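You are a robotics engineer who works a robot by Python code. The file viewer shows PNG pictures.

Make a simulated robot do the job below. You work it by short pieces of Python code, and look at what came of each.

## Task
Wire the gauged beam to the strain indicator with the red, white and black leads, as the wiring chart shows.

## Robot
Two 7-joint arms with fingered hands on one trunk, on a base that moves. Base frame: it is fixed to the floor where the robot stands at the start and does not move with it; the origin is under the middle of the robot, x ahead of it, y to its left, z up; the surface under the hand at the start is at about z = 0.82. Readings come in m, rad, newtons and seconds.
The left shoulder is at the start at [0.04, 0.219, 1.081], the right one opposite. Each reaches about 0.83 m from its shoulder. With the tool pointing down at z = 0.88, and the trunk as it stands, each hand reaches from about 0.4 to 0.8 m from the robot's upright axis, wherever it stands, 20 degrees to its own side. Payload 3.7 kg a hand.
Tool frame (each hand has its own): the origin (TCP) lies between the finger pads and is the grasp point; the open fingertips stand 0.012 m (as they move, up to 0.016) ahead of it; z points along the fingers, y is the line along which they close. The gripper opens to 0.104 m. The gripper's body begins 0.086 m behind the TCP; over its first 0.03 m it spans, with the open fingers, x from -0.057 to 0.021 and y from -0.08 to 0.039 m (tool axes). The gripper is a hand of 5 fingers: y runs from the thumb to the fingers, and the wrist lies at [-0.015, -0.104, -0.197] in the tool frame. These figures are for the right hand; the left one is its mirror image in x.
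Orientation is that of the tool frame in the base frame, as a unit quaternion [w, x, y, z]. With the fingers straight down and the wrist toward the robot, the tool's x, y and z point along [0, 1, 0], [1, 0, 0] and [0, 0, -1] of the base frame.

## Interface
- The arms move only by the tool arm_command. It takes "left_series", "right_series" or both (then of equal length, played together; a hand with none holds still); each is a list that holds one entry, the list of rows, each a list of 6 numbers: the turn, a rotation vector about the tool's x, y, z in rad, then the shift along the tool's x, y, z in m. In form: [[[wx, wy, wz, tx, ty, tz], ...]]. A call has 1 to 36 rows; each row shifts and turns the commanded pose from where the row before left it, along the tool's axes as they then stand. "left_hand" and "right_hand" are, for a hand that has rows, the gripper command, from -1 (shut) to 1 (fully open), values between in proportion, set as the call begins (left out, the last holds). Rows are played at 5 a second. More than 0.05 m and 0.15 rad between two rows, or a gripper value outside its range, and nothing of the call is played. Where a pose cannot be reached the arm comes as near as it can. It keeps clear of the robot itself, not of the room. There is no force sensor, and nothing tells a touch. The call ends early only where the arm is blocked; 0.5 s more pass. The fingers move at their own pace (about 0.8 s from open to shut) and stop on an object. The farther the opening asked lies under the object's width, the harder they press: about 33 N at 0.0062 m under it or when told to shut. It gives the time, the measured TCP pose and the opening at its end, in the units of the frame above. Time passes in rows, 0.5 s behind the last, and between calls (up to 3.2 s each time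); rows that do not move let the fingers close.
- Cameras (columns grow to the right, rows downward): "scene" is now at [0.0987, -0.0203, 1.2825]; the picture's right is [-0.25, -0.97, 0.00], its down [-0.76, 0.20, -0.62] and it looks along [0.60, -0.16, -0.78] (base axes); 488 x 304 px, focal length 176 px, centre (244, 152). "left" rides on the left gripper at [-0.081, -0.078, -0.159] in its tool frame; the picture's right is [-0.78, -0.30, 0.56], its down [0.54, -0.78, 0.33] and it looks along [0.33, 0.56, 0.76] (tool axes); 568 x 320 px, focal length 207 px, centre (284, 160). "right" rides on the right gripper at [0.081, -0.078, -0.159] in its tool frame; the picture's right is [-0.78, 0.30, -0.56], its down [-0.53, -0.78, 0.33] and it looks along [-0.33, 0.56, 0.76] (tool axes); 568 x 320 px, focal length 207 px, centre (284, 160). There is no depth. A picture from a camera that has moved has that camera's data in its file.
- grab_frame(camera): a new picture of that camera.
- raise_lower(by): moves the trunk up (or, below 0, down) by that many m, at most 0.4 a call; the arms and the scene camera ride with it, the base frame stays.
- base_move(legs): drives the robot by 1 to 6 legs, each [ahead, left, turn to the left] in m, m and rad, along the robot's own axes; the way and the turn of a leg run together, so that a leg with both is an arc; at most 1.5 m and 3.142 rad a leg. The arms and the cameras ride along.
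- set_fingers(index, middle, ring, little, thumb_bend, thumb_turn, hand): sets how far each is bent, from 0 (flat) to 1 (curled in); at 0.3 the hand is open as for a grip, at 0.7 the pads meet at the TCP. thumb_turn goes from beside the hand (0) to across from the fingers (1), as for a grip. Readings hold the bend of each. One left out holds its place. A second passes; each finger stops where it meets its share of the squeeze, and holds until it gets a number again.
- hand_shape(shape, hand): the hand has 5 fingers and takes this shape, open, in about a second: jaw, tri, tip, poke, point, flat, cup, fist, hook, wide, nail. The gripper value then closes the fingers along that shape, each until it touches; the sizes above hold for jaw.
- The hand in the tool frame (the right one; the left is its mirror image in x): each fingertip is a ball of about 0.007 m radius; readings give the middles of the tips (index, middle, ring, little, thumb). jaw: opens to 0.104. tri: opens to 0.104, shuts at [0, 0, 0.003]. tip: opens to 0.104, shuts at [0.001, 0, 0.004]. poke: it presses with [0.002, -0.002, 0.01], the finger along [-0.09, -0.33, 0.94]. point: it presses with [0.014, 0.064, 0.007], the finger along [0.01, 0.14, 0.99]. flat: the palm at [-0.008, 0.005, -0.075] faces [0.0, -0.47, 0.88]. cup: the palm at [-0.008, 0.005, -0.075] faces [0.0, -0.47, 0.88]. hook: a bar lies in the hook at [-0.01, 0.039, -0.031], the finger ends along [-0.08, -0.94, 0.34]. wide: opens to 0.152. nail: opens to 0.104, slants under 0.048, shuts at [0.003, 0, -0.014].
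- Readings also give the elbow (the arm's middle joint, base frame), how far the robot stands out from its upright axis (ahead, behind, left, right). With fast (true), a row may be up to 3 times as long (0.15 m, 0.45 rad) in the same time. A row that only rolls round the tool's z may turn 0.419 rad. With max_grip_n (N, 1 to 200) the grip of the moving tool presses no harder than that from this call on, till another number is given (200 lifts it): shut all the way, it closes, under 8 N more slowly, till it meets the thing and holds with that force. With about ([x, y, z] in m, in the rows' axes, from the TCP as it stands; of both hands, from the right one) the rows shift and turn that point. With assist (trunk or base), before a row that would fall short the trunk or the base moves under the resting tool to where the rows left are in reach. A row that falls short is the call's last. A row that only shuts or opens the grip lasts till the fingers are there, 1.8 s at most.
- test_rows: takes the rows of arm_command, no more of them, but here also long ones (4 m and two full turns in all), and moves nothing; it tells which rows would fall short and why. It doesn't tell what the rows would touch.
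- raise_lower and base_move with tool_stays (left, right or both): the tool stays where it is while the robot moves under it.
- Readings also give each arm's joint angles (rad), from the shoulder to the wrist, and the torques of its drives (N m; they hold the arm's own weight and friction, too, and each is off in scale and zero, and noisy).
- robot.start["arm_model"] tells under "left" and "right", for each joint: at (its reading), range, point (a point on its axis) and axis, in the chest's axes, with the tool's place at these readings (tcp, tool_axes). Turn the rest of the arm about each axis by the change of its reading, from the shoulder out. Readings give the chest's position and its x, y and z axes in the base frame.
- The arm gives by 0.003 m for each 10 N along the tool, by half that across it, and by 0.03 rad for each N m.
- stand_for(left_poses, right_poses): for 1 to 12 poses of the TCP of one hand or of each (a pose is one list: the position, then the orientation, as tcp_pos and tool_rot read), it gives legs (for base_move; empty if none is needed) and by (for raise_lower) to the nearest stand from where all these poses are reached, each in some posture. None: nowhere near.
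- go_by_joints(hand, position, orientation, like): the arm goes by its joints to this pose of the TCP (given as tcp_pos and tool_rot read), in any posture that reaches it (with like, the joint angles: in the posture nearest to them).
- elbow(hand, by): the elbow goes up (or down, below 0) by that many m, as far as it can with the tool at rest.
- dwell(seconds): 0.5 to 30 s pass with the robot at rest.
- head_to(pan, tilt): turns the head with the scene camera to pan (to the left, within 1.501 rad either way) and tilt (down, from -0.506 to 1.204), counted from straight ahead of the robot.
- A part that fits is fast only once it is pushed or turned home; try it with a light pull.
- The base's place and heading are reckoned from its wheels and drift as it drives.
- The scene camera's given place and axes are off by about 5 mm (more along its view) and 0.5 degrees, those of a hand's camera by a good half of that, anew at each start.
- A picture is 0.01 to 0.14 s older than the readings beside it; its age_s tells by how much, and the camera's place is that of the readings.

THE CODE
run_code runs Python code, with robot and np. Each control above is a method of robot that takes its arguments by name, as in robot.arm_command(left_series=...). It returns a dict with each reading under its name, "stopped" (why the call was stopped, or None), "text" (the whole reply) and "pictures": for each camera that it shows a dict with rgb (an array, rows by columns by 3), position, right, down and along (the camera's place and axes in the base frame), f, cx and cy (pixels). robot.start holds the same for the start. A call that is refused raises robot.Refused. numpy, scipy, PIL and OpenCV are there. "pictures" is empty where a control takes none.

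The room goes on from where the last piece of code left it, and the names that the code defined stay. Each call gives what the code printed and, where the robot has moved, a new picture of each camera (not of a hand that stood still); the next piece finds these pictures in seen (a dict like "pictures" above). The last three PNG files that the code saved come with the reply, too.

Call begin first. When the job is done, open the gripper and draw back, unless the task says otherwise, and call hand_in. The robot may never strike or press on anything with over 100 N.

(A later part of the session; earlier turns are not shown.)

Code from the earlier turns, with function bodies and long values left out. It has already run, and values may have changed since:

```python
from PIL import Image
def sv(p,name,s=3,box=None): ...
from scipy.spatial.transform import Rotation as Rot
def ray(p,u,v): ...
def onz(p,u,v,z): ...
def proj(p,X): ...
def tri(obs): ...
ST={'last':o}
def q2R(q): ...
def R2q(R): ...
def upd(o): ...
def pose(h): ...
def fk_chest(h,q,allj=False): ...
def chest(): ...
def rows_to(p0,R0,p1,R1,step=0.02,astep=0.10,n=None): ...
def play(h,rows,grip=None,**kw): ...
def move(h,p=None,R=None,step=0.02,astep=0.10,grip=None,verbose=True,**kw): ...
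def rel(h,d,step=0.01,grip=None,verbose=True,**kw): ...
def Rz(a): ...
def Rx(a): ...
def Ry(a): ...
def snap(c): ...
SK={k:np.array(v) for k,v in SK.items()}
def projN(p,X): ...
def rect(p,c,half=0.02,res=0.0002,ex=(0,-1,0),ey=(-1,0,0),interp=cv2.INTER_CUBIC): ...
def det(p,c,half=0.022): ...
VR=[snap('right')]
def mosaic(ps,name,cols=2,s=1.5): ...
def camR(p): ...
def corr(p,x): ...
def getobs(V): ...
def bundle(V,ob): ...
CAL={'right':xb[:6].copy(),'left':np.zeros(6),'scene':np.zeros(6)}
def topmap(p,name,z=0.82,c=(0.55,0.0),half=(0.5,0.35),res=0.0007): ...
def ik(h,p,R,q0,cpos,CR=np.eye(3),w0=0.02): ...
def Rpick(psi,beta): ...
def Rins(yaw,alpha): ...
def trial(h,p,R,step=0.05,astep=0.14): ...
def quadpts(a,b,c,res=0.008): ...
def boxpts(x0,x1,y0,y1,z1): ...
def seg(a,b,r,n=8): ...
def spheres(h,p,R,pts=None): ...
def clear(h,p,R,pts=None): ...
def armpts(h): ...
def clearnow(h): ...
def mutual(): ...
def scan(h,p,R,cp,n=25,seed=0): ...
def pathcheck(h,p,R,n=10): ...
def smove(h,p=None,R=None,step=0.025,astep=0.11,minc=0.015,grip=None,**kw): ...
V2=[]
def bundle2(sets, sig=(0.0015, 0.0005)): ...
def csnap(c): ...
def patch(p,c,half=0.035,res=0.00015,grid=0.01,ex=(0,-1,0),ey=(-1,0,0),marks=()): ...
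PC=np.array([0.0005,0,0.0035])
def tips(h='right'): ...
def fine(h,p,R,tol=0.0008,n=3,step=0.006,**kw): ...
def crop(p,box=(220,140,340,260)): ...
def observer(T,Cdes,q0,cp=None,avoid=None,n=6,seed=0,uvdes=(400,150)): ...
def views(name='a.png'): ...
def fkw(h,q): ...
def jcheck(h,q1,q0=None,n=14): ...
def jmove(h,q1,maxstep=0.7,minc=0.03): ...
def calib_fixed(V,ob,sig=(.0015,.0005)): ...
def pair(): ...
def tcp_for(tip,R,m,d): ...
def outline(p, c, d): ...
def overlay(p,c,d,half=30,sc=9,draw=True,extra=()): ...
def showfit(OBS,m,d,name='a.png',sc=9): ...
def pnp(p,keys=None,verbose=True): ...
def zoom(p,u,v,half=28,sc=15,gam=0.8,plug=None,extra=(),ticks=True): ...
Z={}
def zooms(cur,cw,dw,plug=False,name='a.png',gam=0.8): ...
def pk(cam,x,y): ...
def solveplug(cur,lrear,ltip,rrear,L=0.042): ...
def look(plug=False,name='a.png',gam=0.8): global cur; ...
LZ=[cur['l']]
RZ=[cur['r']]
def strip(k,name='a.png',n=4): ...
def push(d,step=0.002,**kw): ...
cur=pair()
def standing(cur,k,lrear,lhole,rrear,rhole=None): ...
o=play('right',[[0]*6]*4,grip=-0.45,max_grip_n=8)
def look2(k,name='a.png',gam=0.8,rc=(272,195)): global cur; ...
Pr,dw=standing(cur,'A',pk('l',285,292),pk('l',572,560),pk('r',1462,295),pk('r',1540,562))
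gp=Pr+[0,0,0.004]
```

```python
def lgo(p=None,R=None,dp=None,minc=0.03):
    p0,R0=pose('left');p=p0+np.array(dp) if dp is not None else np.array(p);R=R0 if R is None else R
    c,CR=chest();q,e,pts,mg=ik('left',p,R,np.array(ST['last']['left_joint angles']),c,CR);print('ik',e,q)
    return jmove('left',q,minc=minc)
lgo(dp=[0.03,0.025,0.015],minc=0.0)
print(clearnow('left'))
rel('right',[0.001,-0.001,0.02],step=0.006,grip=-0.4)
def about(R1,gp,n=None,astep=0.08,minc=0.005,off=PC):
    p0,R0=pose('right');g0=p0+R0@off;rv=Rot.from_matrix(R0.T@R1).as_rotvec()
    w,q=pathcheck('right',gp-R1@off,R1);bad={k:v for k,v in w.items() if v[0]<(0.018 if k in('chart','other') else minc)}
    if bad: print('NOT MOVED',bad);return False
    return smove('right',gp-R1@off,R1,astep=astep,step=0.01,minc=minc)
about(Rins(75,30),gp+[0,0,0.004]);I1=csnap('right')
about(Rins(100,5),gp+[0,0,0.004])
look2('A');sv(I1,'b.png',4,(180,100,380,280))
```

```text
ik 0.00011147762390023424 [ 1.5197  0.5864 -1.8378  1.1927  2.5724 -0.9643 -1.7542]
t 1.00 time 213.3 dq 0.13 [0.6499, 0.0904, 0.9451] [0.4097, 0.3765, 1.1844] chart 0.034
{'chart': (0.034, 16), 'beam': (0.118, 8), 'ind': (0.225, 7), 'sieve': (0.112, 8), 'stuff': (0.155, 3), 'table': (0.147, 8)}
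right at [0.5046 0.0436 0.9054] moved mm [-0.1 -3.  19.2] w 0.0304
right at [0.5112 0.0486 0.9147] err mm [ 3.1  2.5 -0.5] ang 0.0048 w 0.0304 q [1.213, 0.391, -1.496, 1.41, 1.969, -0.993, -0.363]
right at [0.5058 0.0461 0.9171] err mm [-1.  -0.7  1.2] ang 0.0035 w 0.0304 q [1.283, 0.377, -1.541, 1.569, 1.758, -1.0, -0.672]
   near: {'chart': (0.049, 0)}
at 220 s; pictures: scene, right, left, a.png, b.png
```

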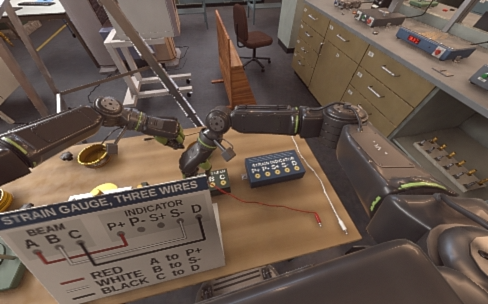

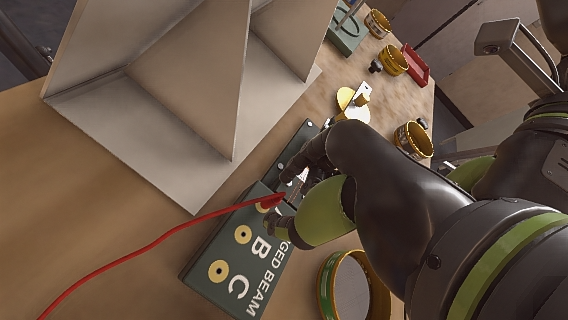

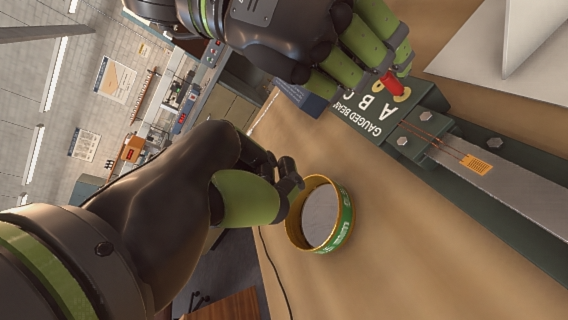

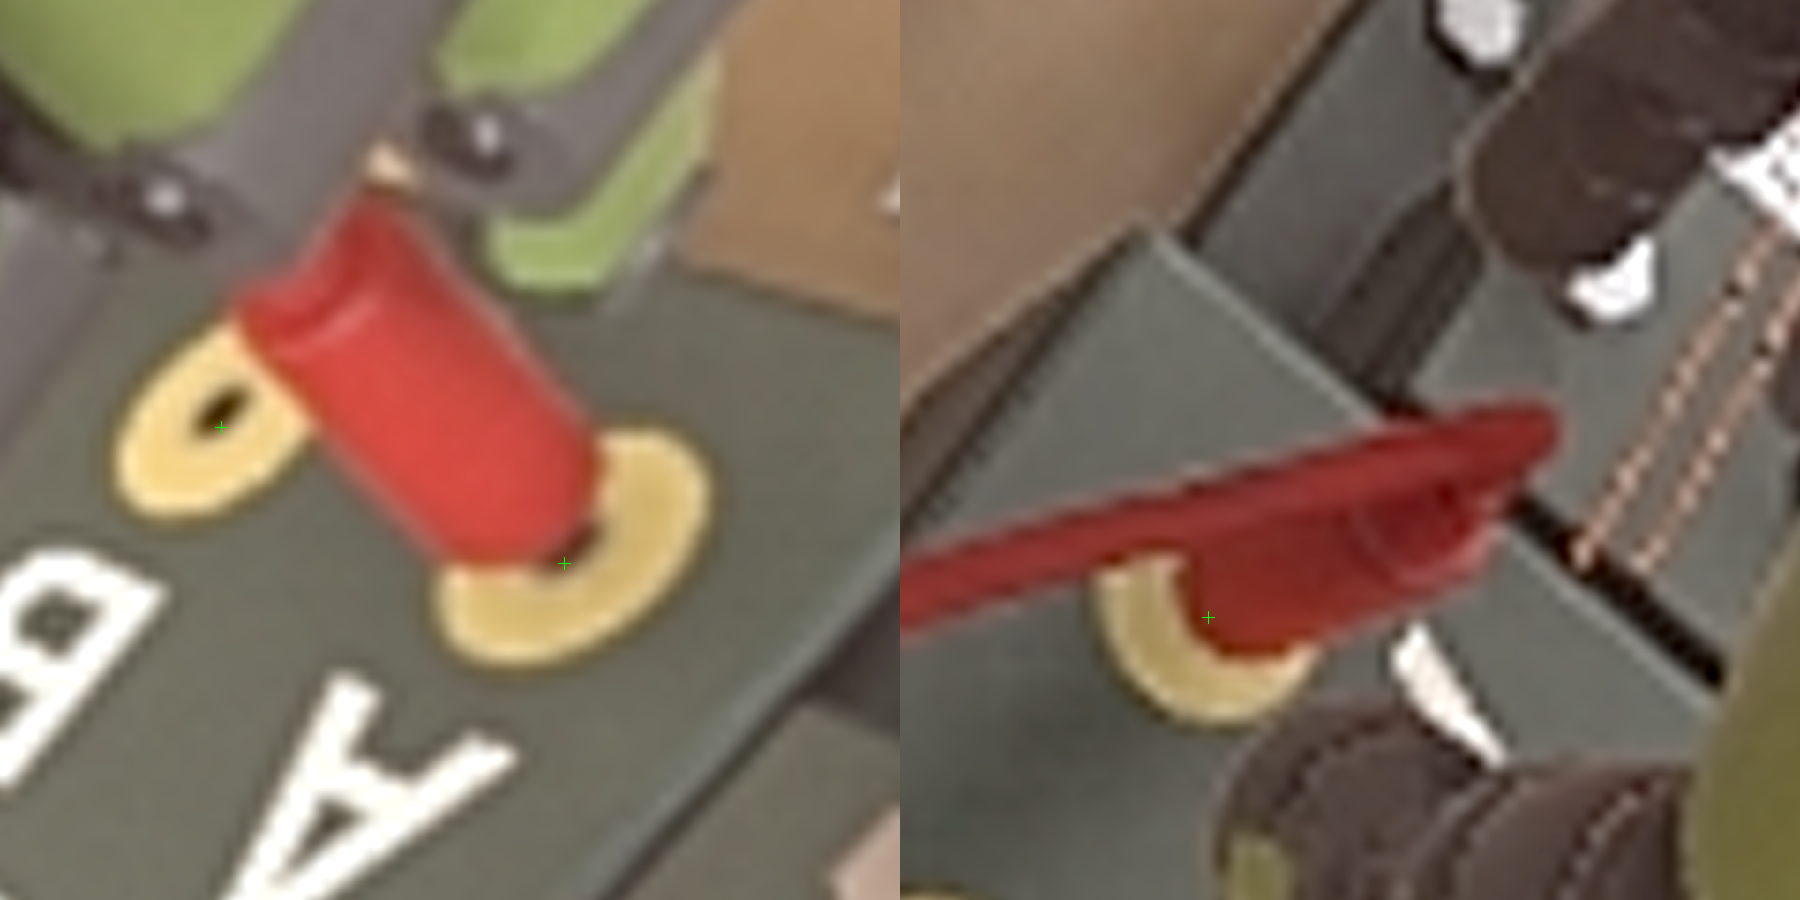

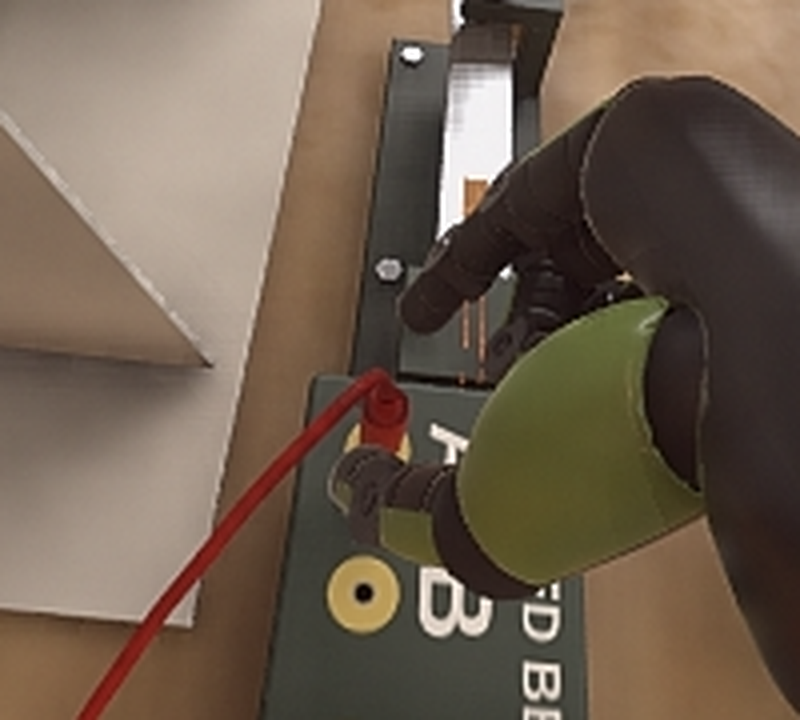

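```python
ps=[];Rs=[]
for p_ in VR+V2:
    P_=np.array(p_['st']['right_tcp_pos']);R_=q2R(p_['st']['right_tool_rot']);ps.append(R_.T@(p_['position']-P_));Rs.append(R_.T@camR(p_))
mp=np.mean(ps,0);mR=Rot.from_matrix(Rs).mean().as_matrix();print(mp,np.std(ps,0))
TP=mp+mR@CAL['right'][3:];TR_=mR@Rot.from_rotvec(CAL['right'][:3]).as_matrix()
def toolfromcam(p):
    R=camR(p)@TR_.T;return p['position']-R@TP,R
r_=pnp(cur['r']);p,R=toolfromcam(r_);print(p,pose('right')[0])
pc=p+R@PC;print('pinch - A',(pc-SK['A'])*1000)
tgt=np.array([SK['A'][0],SK['A'][1],Pr[2]+0.0075])
rel('right',tgt-pc,step=0.003)
r_=pnp(csnap('right'));p,R=toolfromcam(r_);print('pinch - A',(p+R@PC-SK['A'])*1000)
LZ=[csnap('left')];RZ=[r_]
o=play('right',[[0]*6]*10,grip=-1,max_grip_n=8);LZ.append(csnap('left'));RZ.append(csnap('right'));print(o['right_grip_width'],o['right_fingertips'])
def strip(k,name='a.png',n=4,rc=(275,197)):
    u,v=proj(LZ[0],SK[k]+[0,0,0.014])
    a=[zoom(p,u,v,half=28,sc=8)[0] for p in LZ[-n:]];b=[zoom(p,*rc,half=28,sc=8)[0] for p in RZ[-n:]]
    mosaic(a+b,name,len(a),1)
strip('A')
```

```text
[ 0.0813 -0.0787 -0.159 ] [0.0009 0.0009 0.0007]
pnp ['B', 'C'] [-1.7 -0.6 -0.2 -0.3  0.9 -0.3]
[0.5049 0.045  0.9166] [0.5058 0.0461 0.9171]
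pinch - A [-1.6308 -2.2078 43.0623]
right at [0.5059 0.047  0.9159] moved mm [ 0.1  0.9 -1.2] w 0.0304
pnp ['B', 'C'] [-0.8 -1.3  0.7 -0.8  0.2 -0.6]
pinch - A [-0.2684 -0.4978 41.5539]
0.0001 [[0.0012, 0.005, 0.0039], [-0.009, -0.0018, -0.0588], [-0.0246, -0.0043, -0.0659], [-0.037, -0.0051, -0.071], [-0.0001, -0.0112, 0.0026]]
at 224 s; pictures: scene, right, a.png
```

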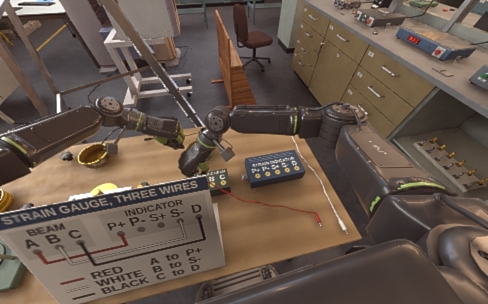

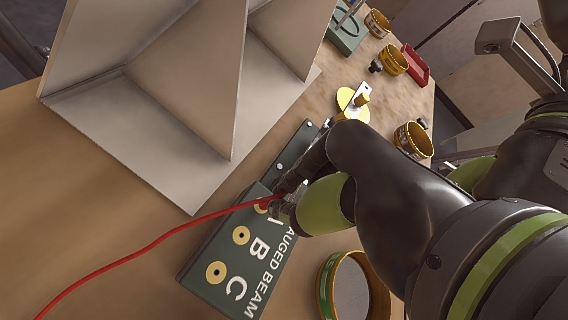

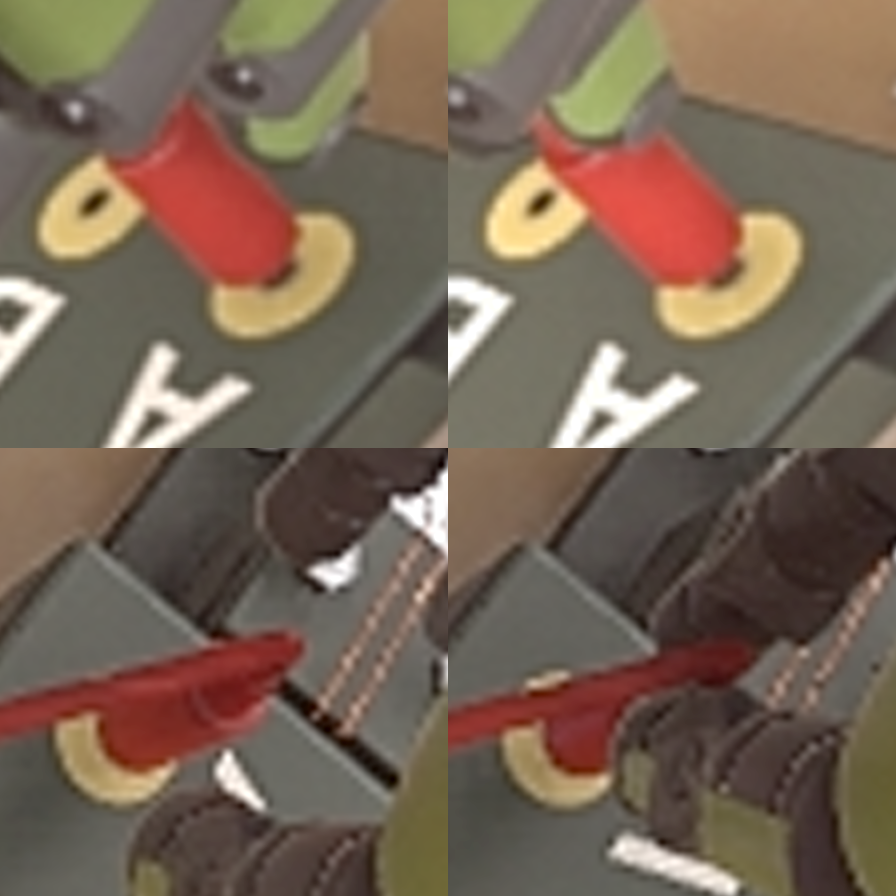

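```python
def force(tau0):
    q=np.array(ST['last']['right_joint angles']);tp,TR,pts,axs=fk_chest('right',q,True)
    J=np.cross(axs,tp-pts);dt=np.array(ST['last']['right_joint torques'])-tau0;w=1/np.array([.6,.6,.4,.4,.08,.08,.06])
    return np.linalg.lstsq(J*w[:,None],dt*w,rcond=None)[0]
def push(d,step=0.002,**kw):
    o=rel('right',d,step=step,**kw);LZ.append(csnap('left'));RZ.append(csnap('right'))
    print('   t',o['time'],'F',np.round(force(TAU0),1),o['right_fingertips'][0],o['right_fingertips'][4])
TAU0=np.array(ST['last']['right_joint torques'])
push(R[:,1]*0.0025+[0,0,-0.001]);push([0,0,-0.003]);push([0,0,-0.003]);strip('A')
```

```text
right at [0.5069 0.0485 0.917 ] moved mm [0.9 1.3 0.6] w 0.0001
   t 224.3 F [-0.4  1.5 -2.4] [0.0012, 0.005, 0.0039] [-0.0001, -0.0112, 0.0026]
right at [0.5076 0.0512 0.9142] moved mm [ 0.7  2.7 -2.8] w 0.0001
   t 225.0 F [ 0.2  1.5 -6. ] [0.0012, 0.005, 0.0039] [-0.0001, -0.0112, 0.0026]
right at [0.5081 0.051  0.9132] moved mm [ 0.5 -0.2 -1. ] w 0.0001
   t 225.8 F [ 0.1  2.  -8.3] [0.0012, 0.005, 0.0039] [-0.0001, -0.0112, 0.0026]
at 226 s; pictures: scene, right, a.png
```

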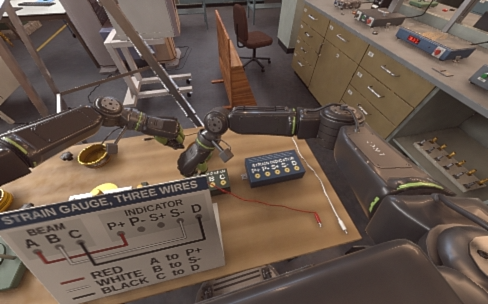

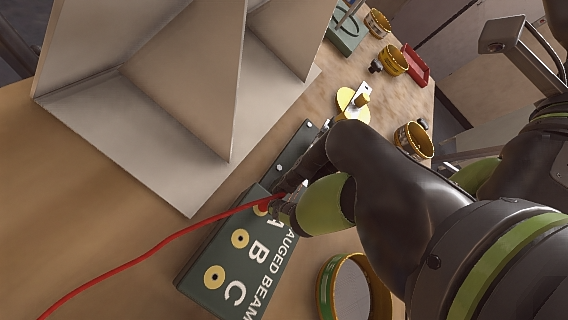

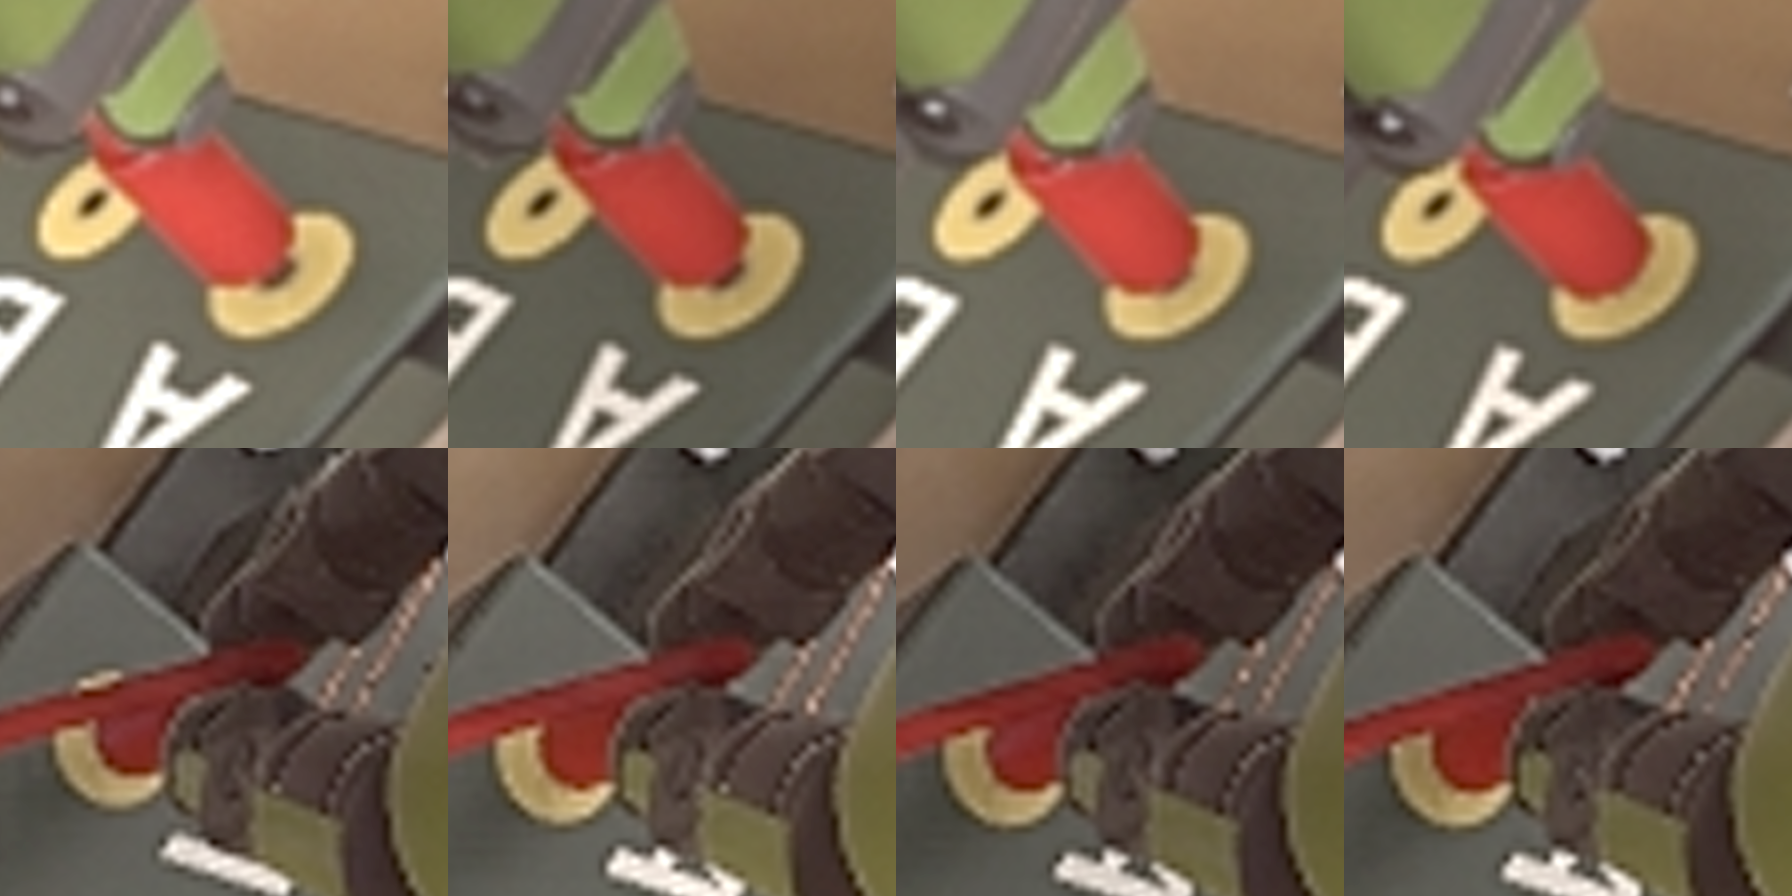

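```python
push([0,-0.001,-0.003]);push([0,-0.001,-0.003]);push([0,-0.001,-0.003]);strip('A')
```

```text
right at [0.5071 0.0497 0.9098] moved mm [-1.  -1.3 -3.4] w 0.0001
   t 226.6 F [-0.2  1.7 -7.4] [0.0012, 0.005, 0.0039] [-0.0001, -0.0112, 0.0026]
right at [0.5051 0.0486 0.9093] moved mm [-2.  -1.1 -0.5] w 0.0001
   t 227.4 F [-0.1  1.4 -9. ] [0.0012, 0.005, 0.0039] [-0.0001, -0.0112, 0.0026]
right at [0.5062 0.0487 0.9084] moved mm [ 1.1  0.1 -0.9] w 0.0001
   t 228.0 F [  0.6   0.4 -12.4] [0.0012, 0.005, 0.0039] [-0.0001, -0.0112, 0.0026]
at 228 s; pictures: scene, right, a.png
```

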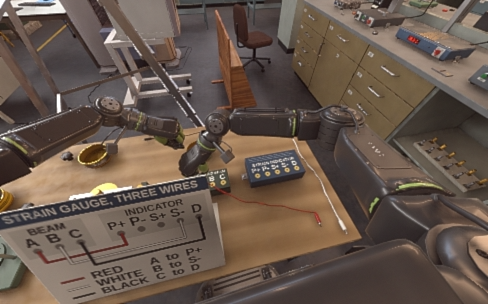

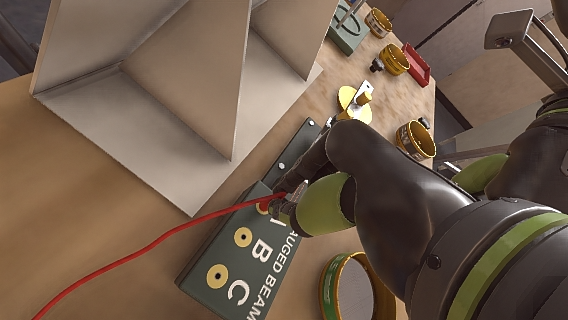

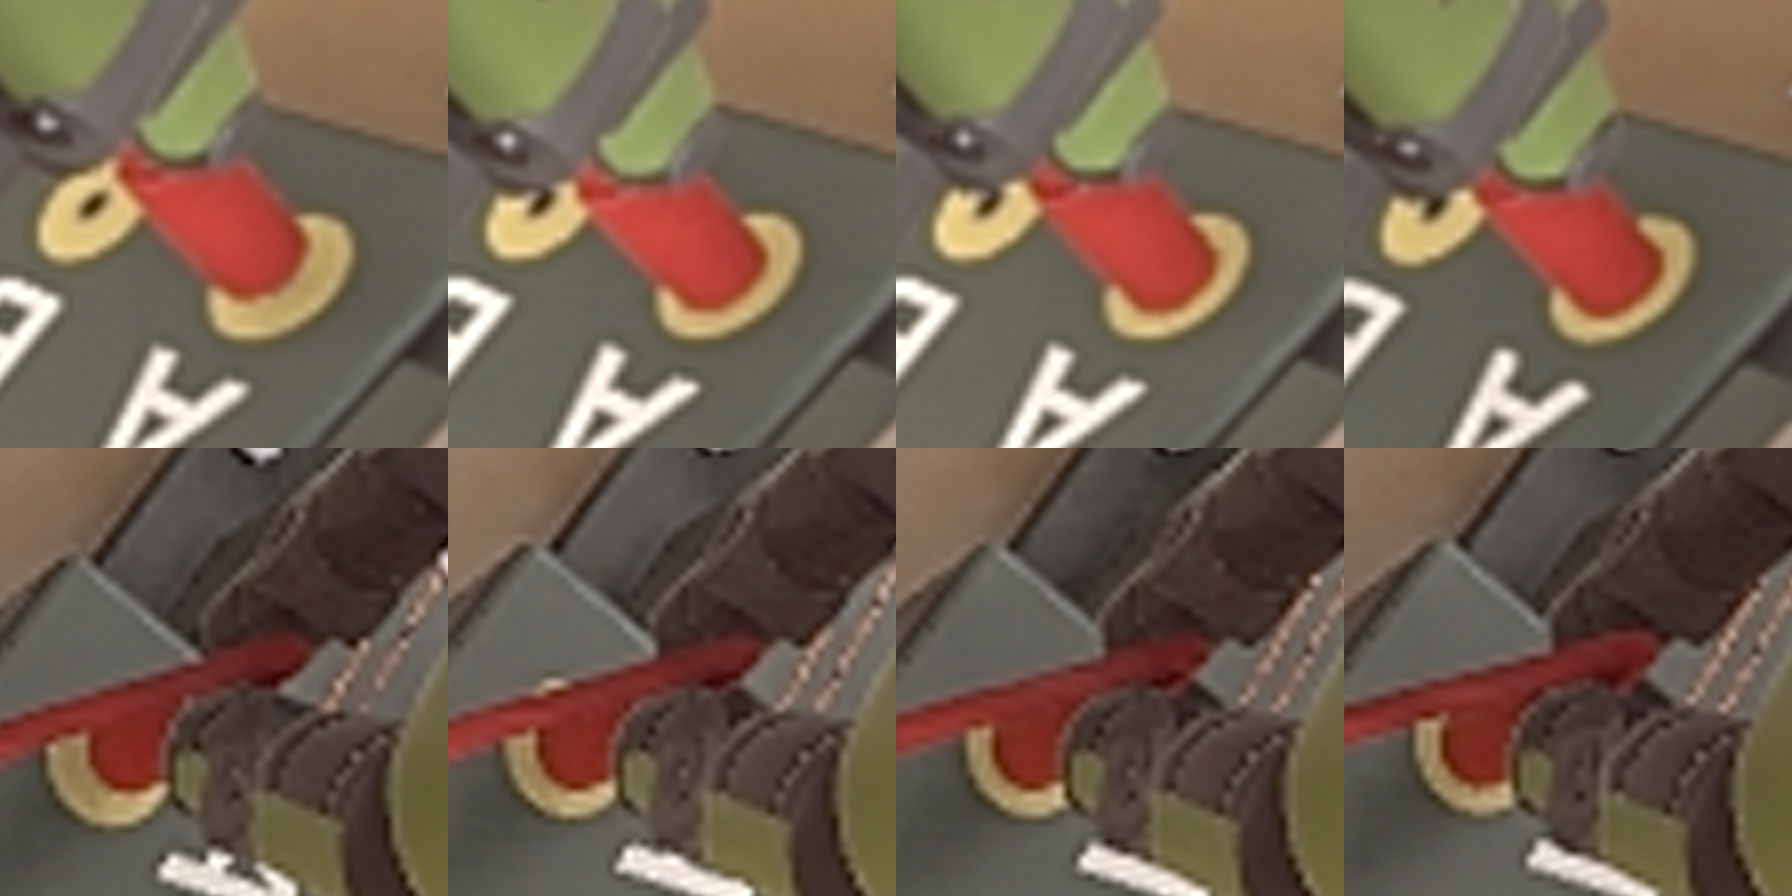

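```python
push([0,-0.001,-0.003]);push([0,-0.001,-0.003])
rel('right',[0,0.003,0.012],step=0.004)
o=play('right',[[0]*6]*3,grip=-0.45);LZ.append(csnap('left'));RZ.append(csnap('right'));strip('A')
cur=pair()
a,Z['l']=zoom(cur['l'],*proj(cur['l'],SK['A']+[0,0,.015]),half=30,sc=15,extra=SK.values(),plug=(SK['A']+[0,0,.014],np.array([0,0,-1.])))
r_=pnp(cur['r']);b,Z['r']=zoom(r_,272,197,half=30,sc=15,extra=SK.values(),plug=(SK['A']+[0,0,.014],np.array([0,0,-1.])))
Image.fromarray(np.hstack([a,b])).save('b.png')
```

```text
right at [0.5066 0.0488 0.9064] moved mm [ 0.4  0.1 -2. ] w 0.0001
   t 228.7 F [  2.4  -1.2 -15.3] [0.0015, 0.0047, 0.0051] [-0.0001, -0.0112, 0.0026]
right at [0.5064 0.0487 0.9059] moved mm [-0.2 -0.1 -0.5] w 0.0001
   t 229.4 F [  1.8  -0.6 -21.6] [0.0015, 0.0047, 0.0051] [-0.0001, -0.0112, 0.0026]
right at [0.5058 0.0474 0.9075] moved mm [-0.6 -1.3  1.6] w 0.0001
pnp ['B', 'C'] [-0.4 -3.   1.4 -1.9 -0.  -0.5]
at 232 s; pictures: scene, right, a.png, b.png
```

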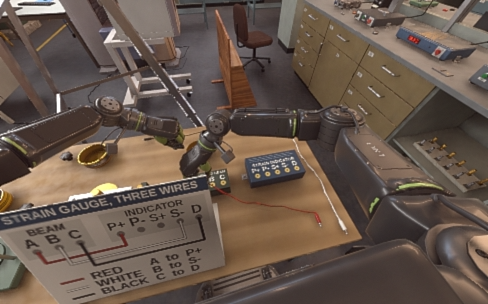

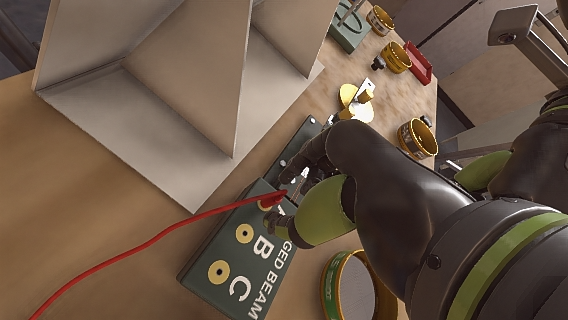

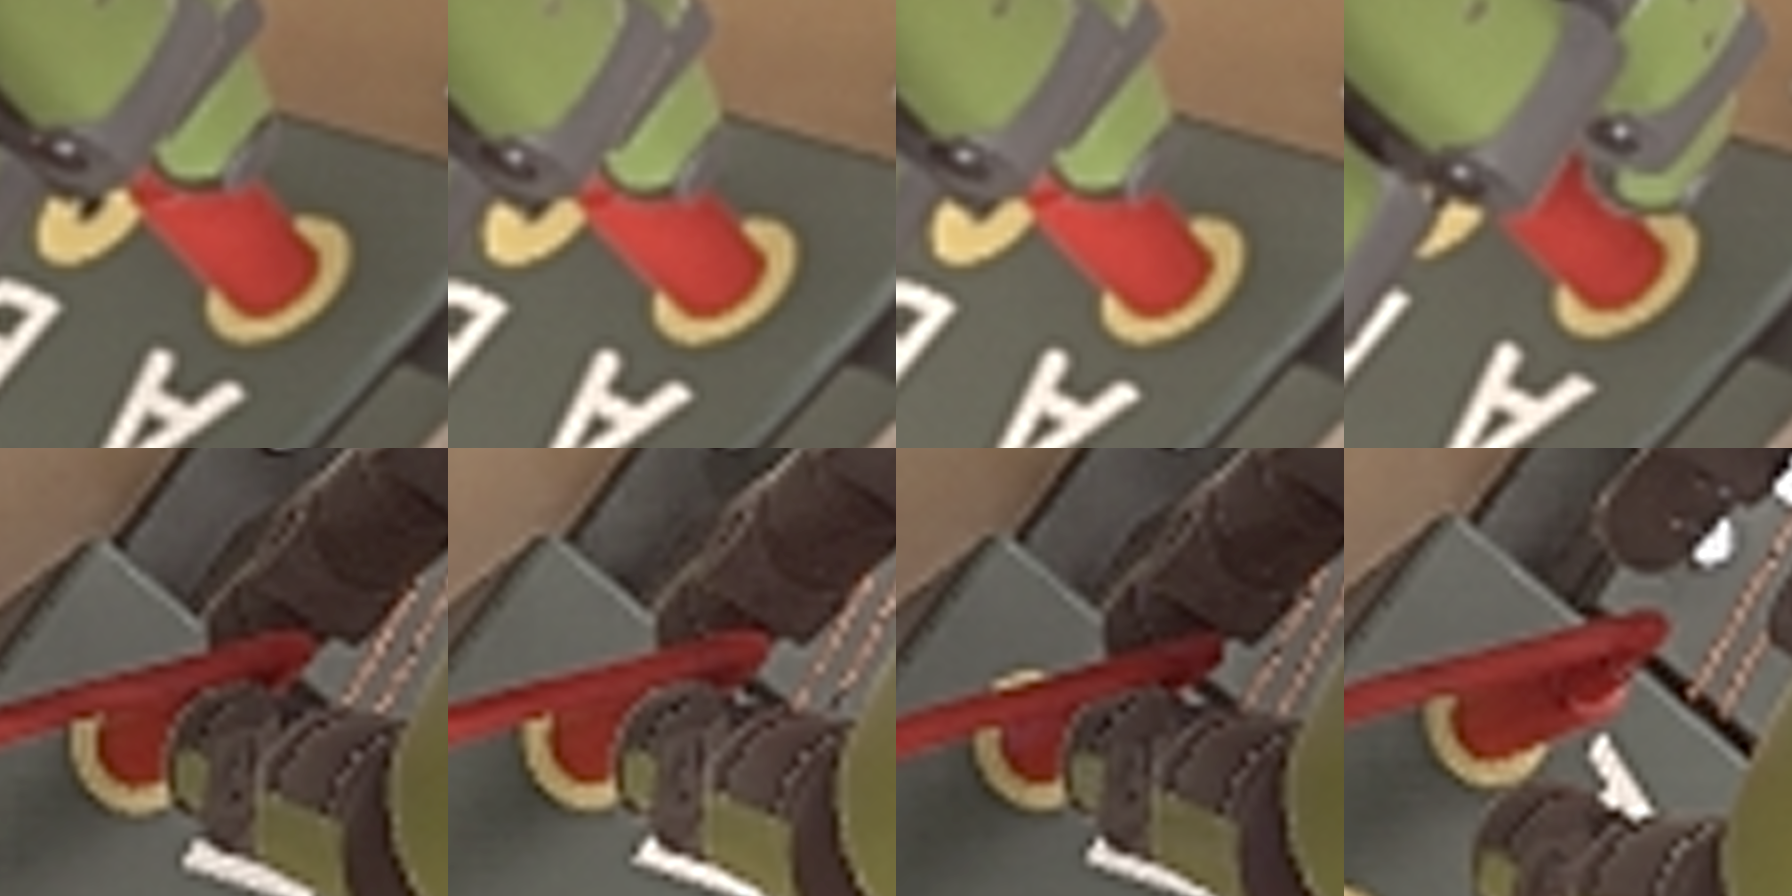

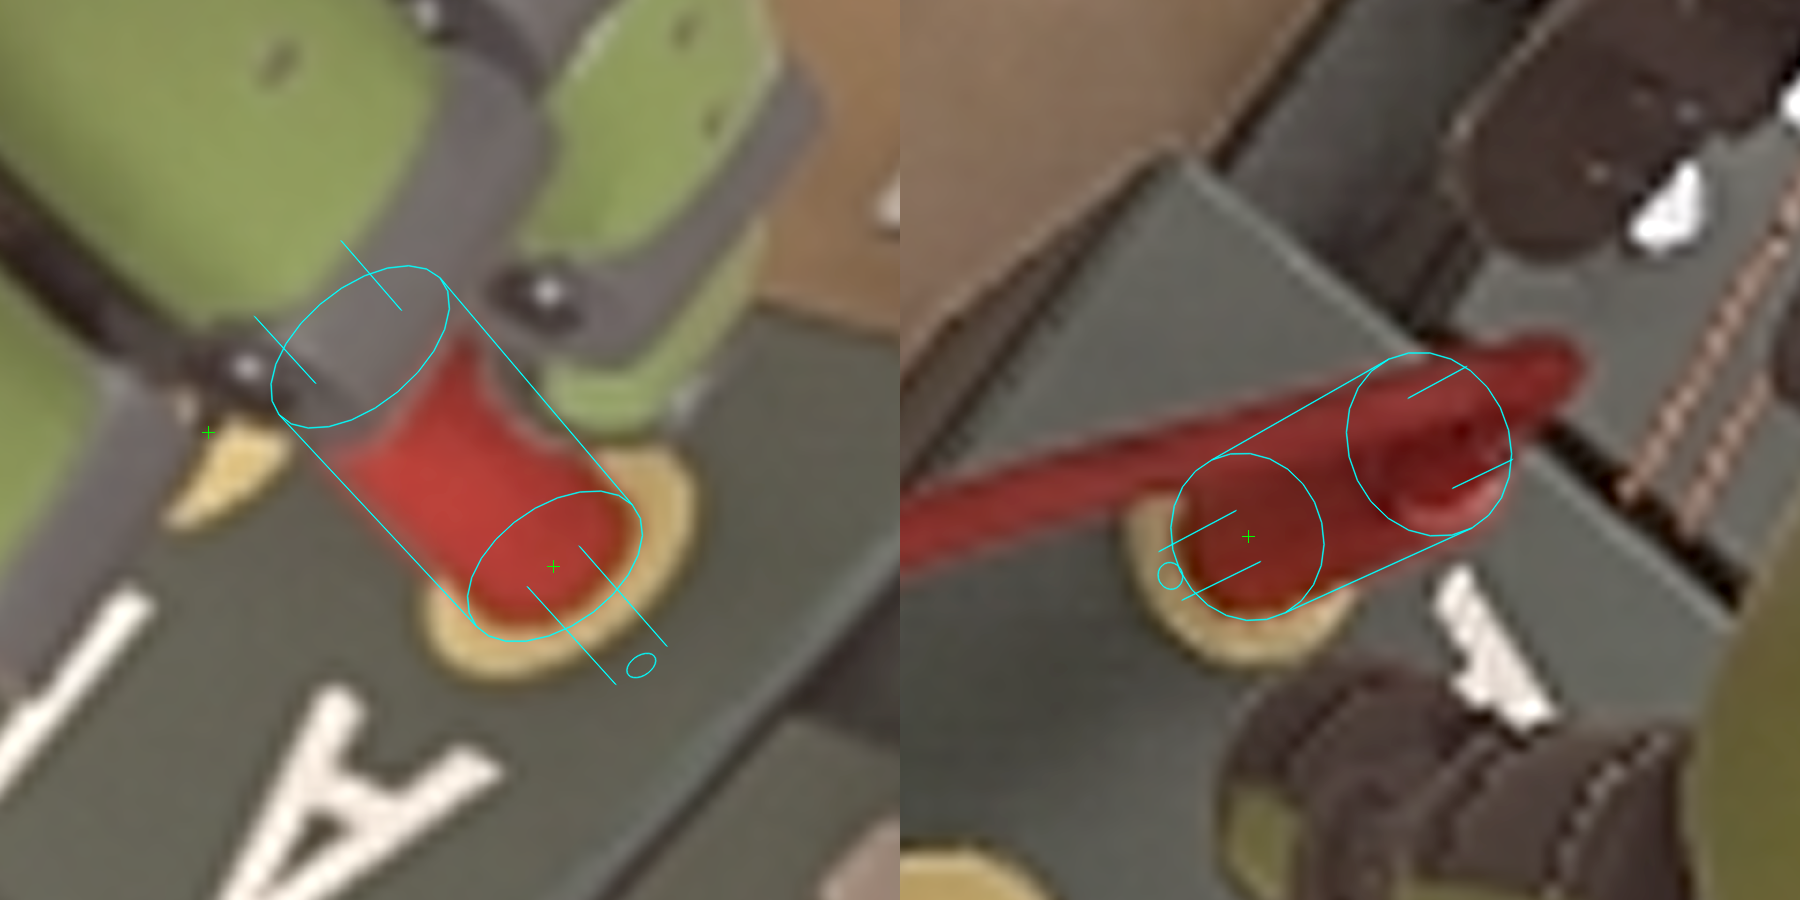

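```python
p,R=toolfromcam(r_);pc=p+R@PC
rel('right',SK['A']+[0,0.001,0.021]-pc,step=0.005)
o=play('right',[[0]*6]*12,grip=-1,max_grip_n=4);print(o['right_grip_width']);TAU0=np.array(o['right_joint torques'])
LZ=[csnap('left')];RZ=[csnap('right')]
push([0,0,0.002]);push([0,0,0.002])
rel('right',[0,0,-0.004],step=0.004)
o=play('right',[[0]*6]*3,grip=-0.45)
rel('right',[0,0,0.018],step=0.006);LZ.append(csnap('left'));RZ.append(csnap('right'));strip('A')
```

```text
right at [0.5065 0.0481 0.894 ] moved mm [ -0.6   2.3 -11.2] w 0.0292
0.0077
right at [0.505  0.0482 0.8943] moved mm [-1.7  0.6  0.5] w 0.008
   t 237.1 F [ 0.3 -2.2  5.3] [0.0008, 0.0113, 0.0041] [0.0005, -0.012, 0.0028]
right at [0.5058 0.0481 0.8973] moved mm [ 0.8 -0.1  3. ] w 0.0082
   t 238.0 F [ 0.5 -1.6  5.1] [0.0008, 0.0113, 0.0041] [0.0005, -0.012, 0.0028]
right at [0.5061 0.0483 0.8967] moved mm [ 0.3  0.2 -0.6] w 0.0085
right at [0.5068 0.0484 0.9123] moved mm [ 1.8 -0.1 18.1] w 0.0301
at 241 s; pictures: scene, right, a.png
```

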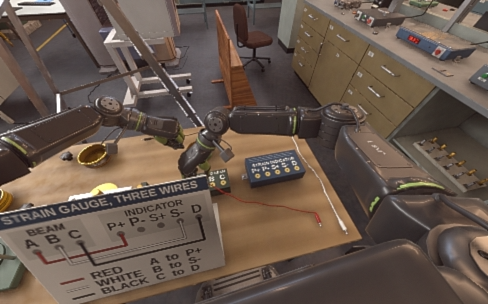

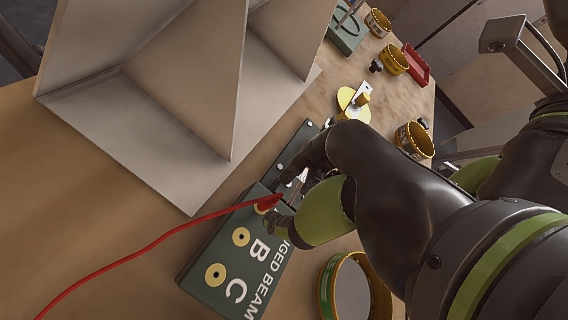

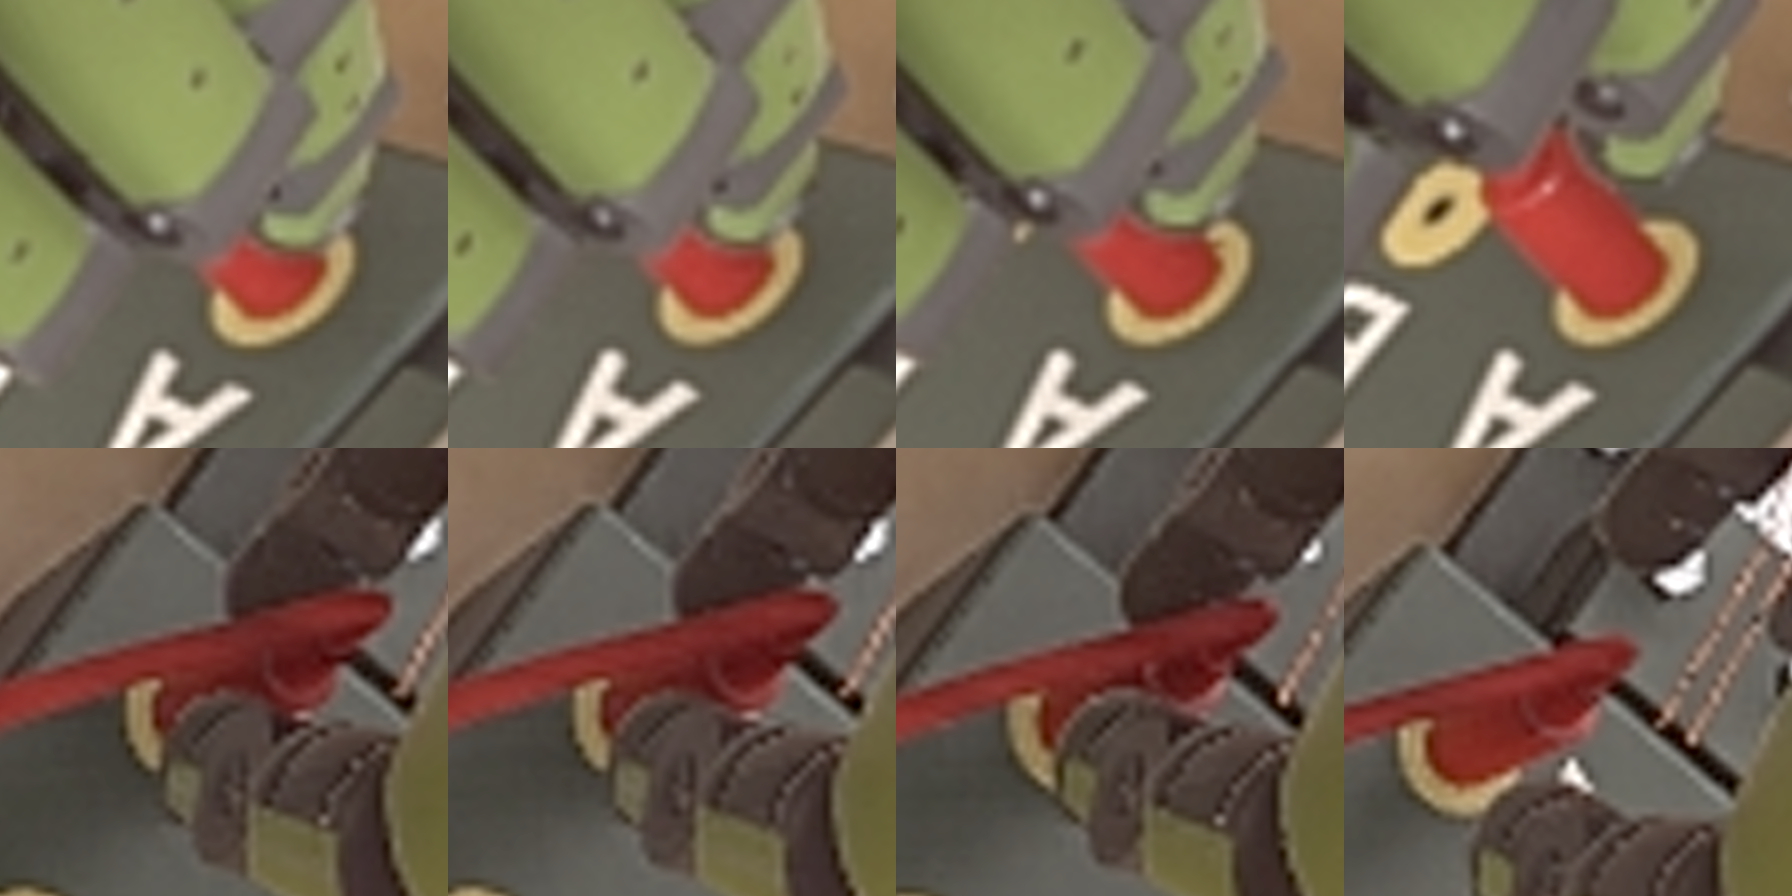

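```python
smove('right',[0.525,0.04,0.96],None,step=0.015)
smove('right',[0.52,-0.12,1.02],Rins(50,5))
F0=csnap('left')
smove('right',[0.43,-0.30,0.98],Rins(30,0))
F1=csnap('right');sc=snap('scene')
topmap(sc,'a.png',z=0.826,c=(0.55,-0.15),half=(0.35,0.35))
c=onz(sc,317,217,0.826);print(c)
mosaic([patch(F1,c,half=0.05)],'b.png',1,1)
sv(F0,'c.png',3)
```

```text
right at [0.5249 0.0409 0.9602] err mm [-0.1  0.9  0.2] ang 0.0 w 0.0301 q [1.349, 0.372, -1.477, 1.532, 1.82, -1.094, -0.681]
right at [ 0.5209 -0.1181  1.0223] err mm [0.9 1.9 2.3] ang 0.0024 w 0.0301 q [1.517, 0.99, -1.52, 2.112, 1.445, -0.944, 0.305]
right at [ 0.4287 -0.3015  0.9775] err mm [-1.3 -1.5 -2.5] ang 0.0034 w 0.0301 q [1.389, 1.717, -1.606, 2.403, 1.283, -0.777, 0.243]
[ 0.3221 -0.3061  0.826 ]
at 248 s; pictures: scene, right, a.png, b.png, c.png
```

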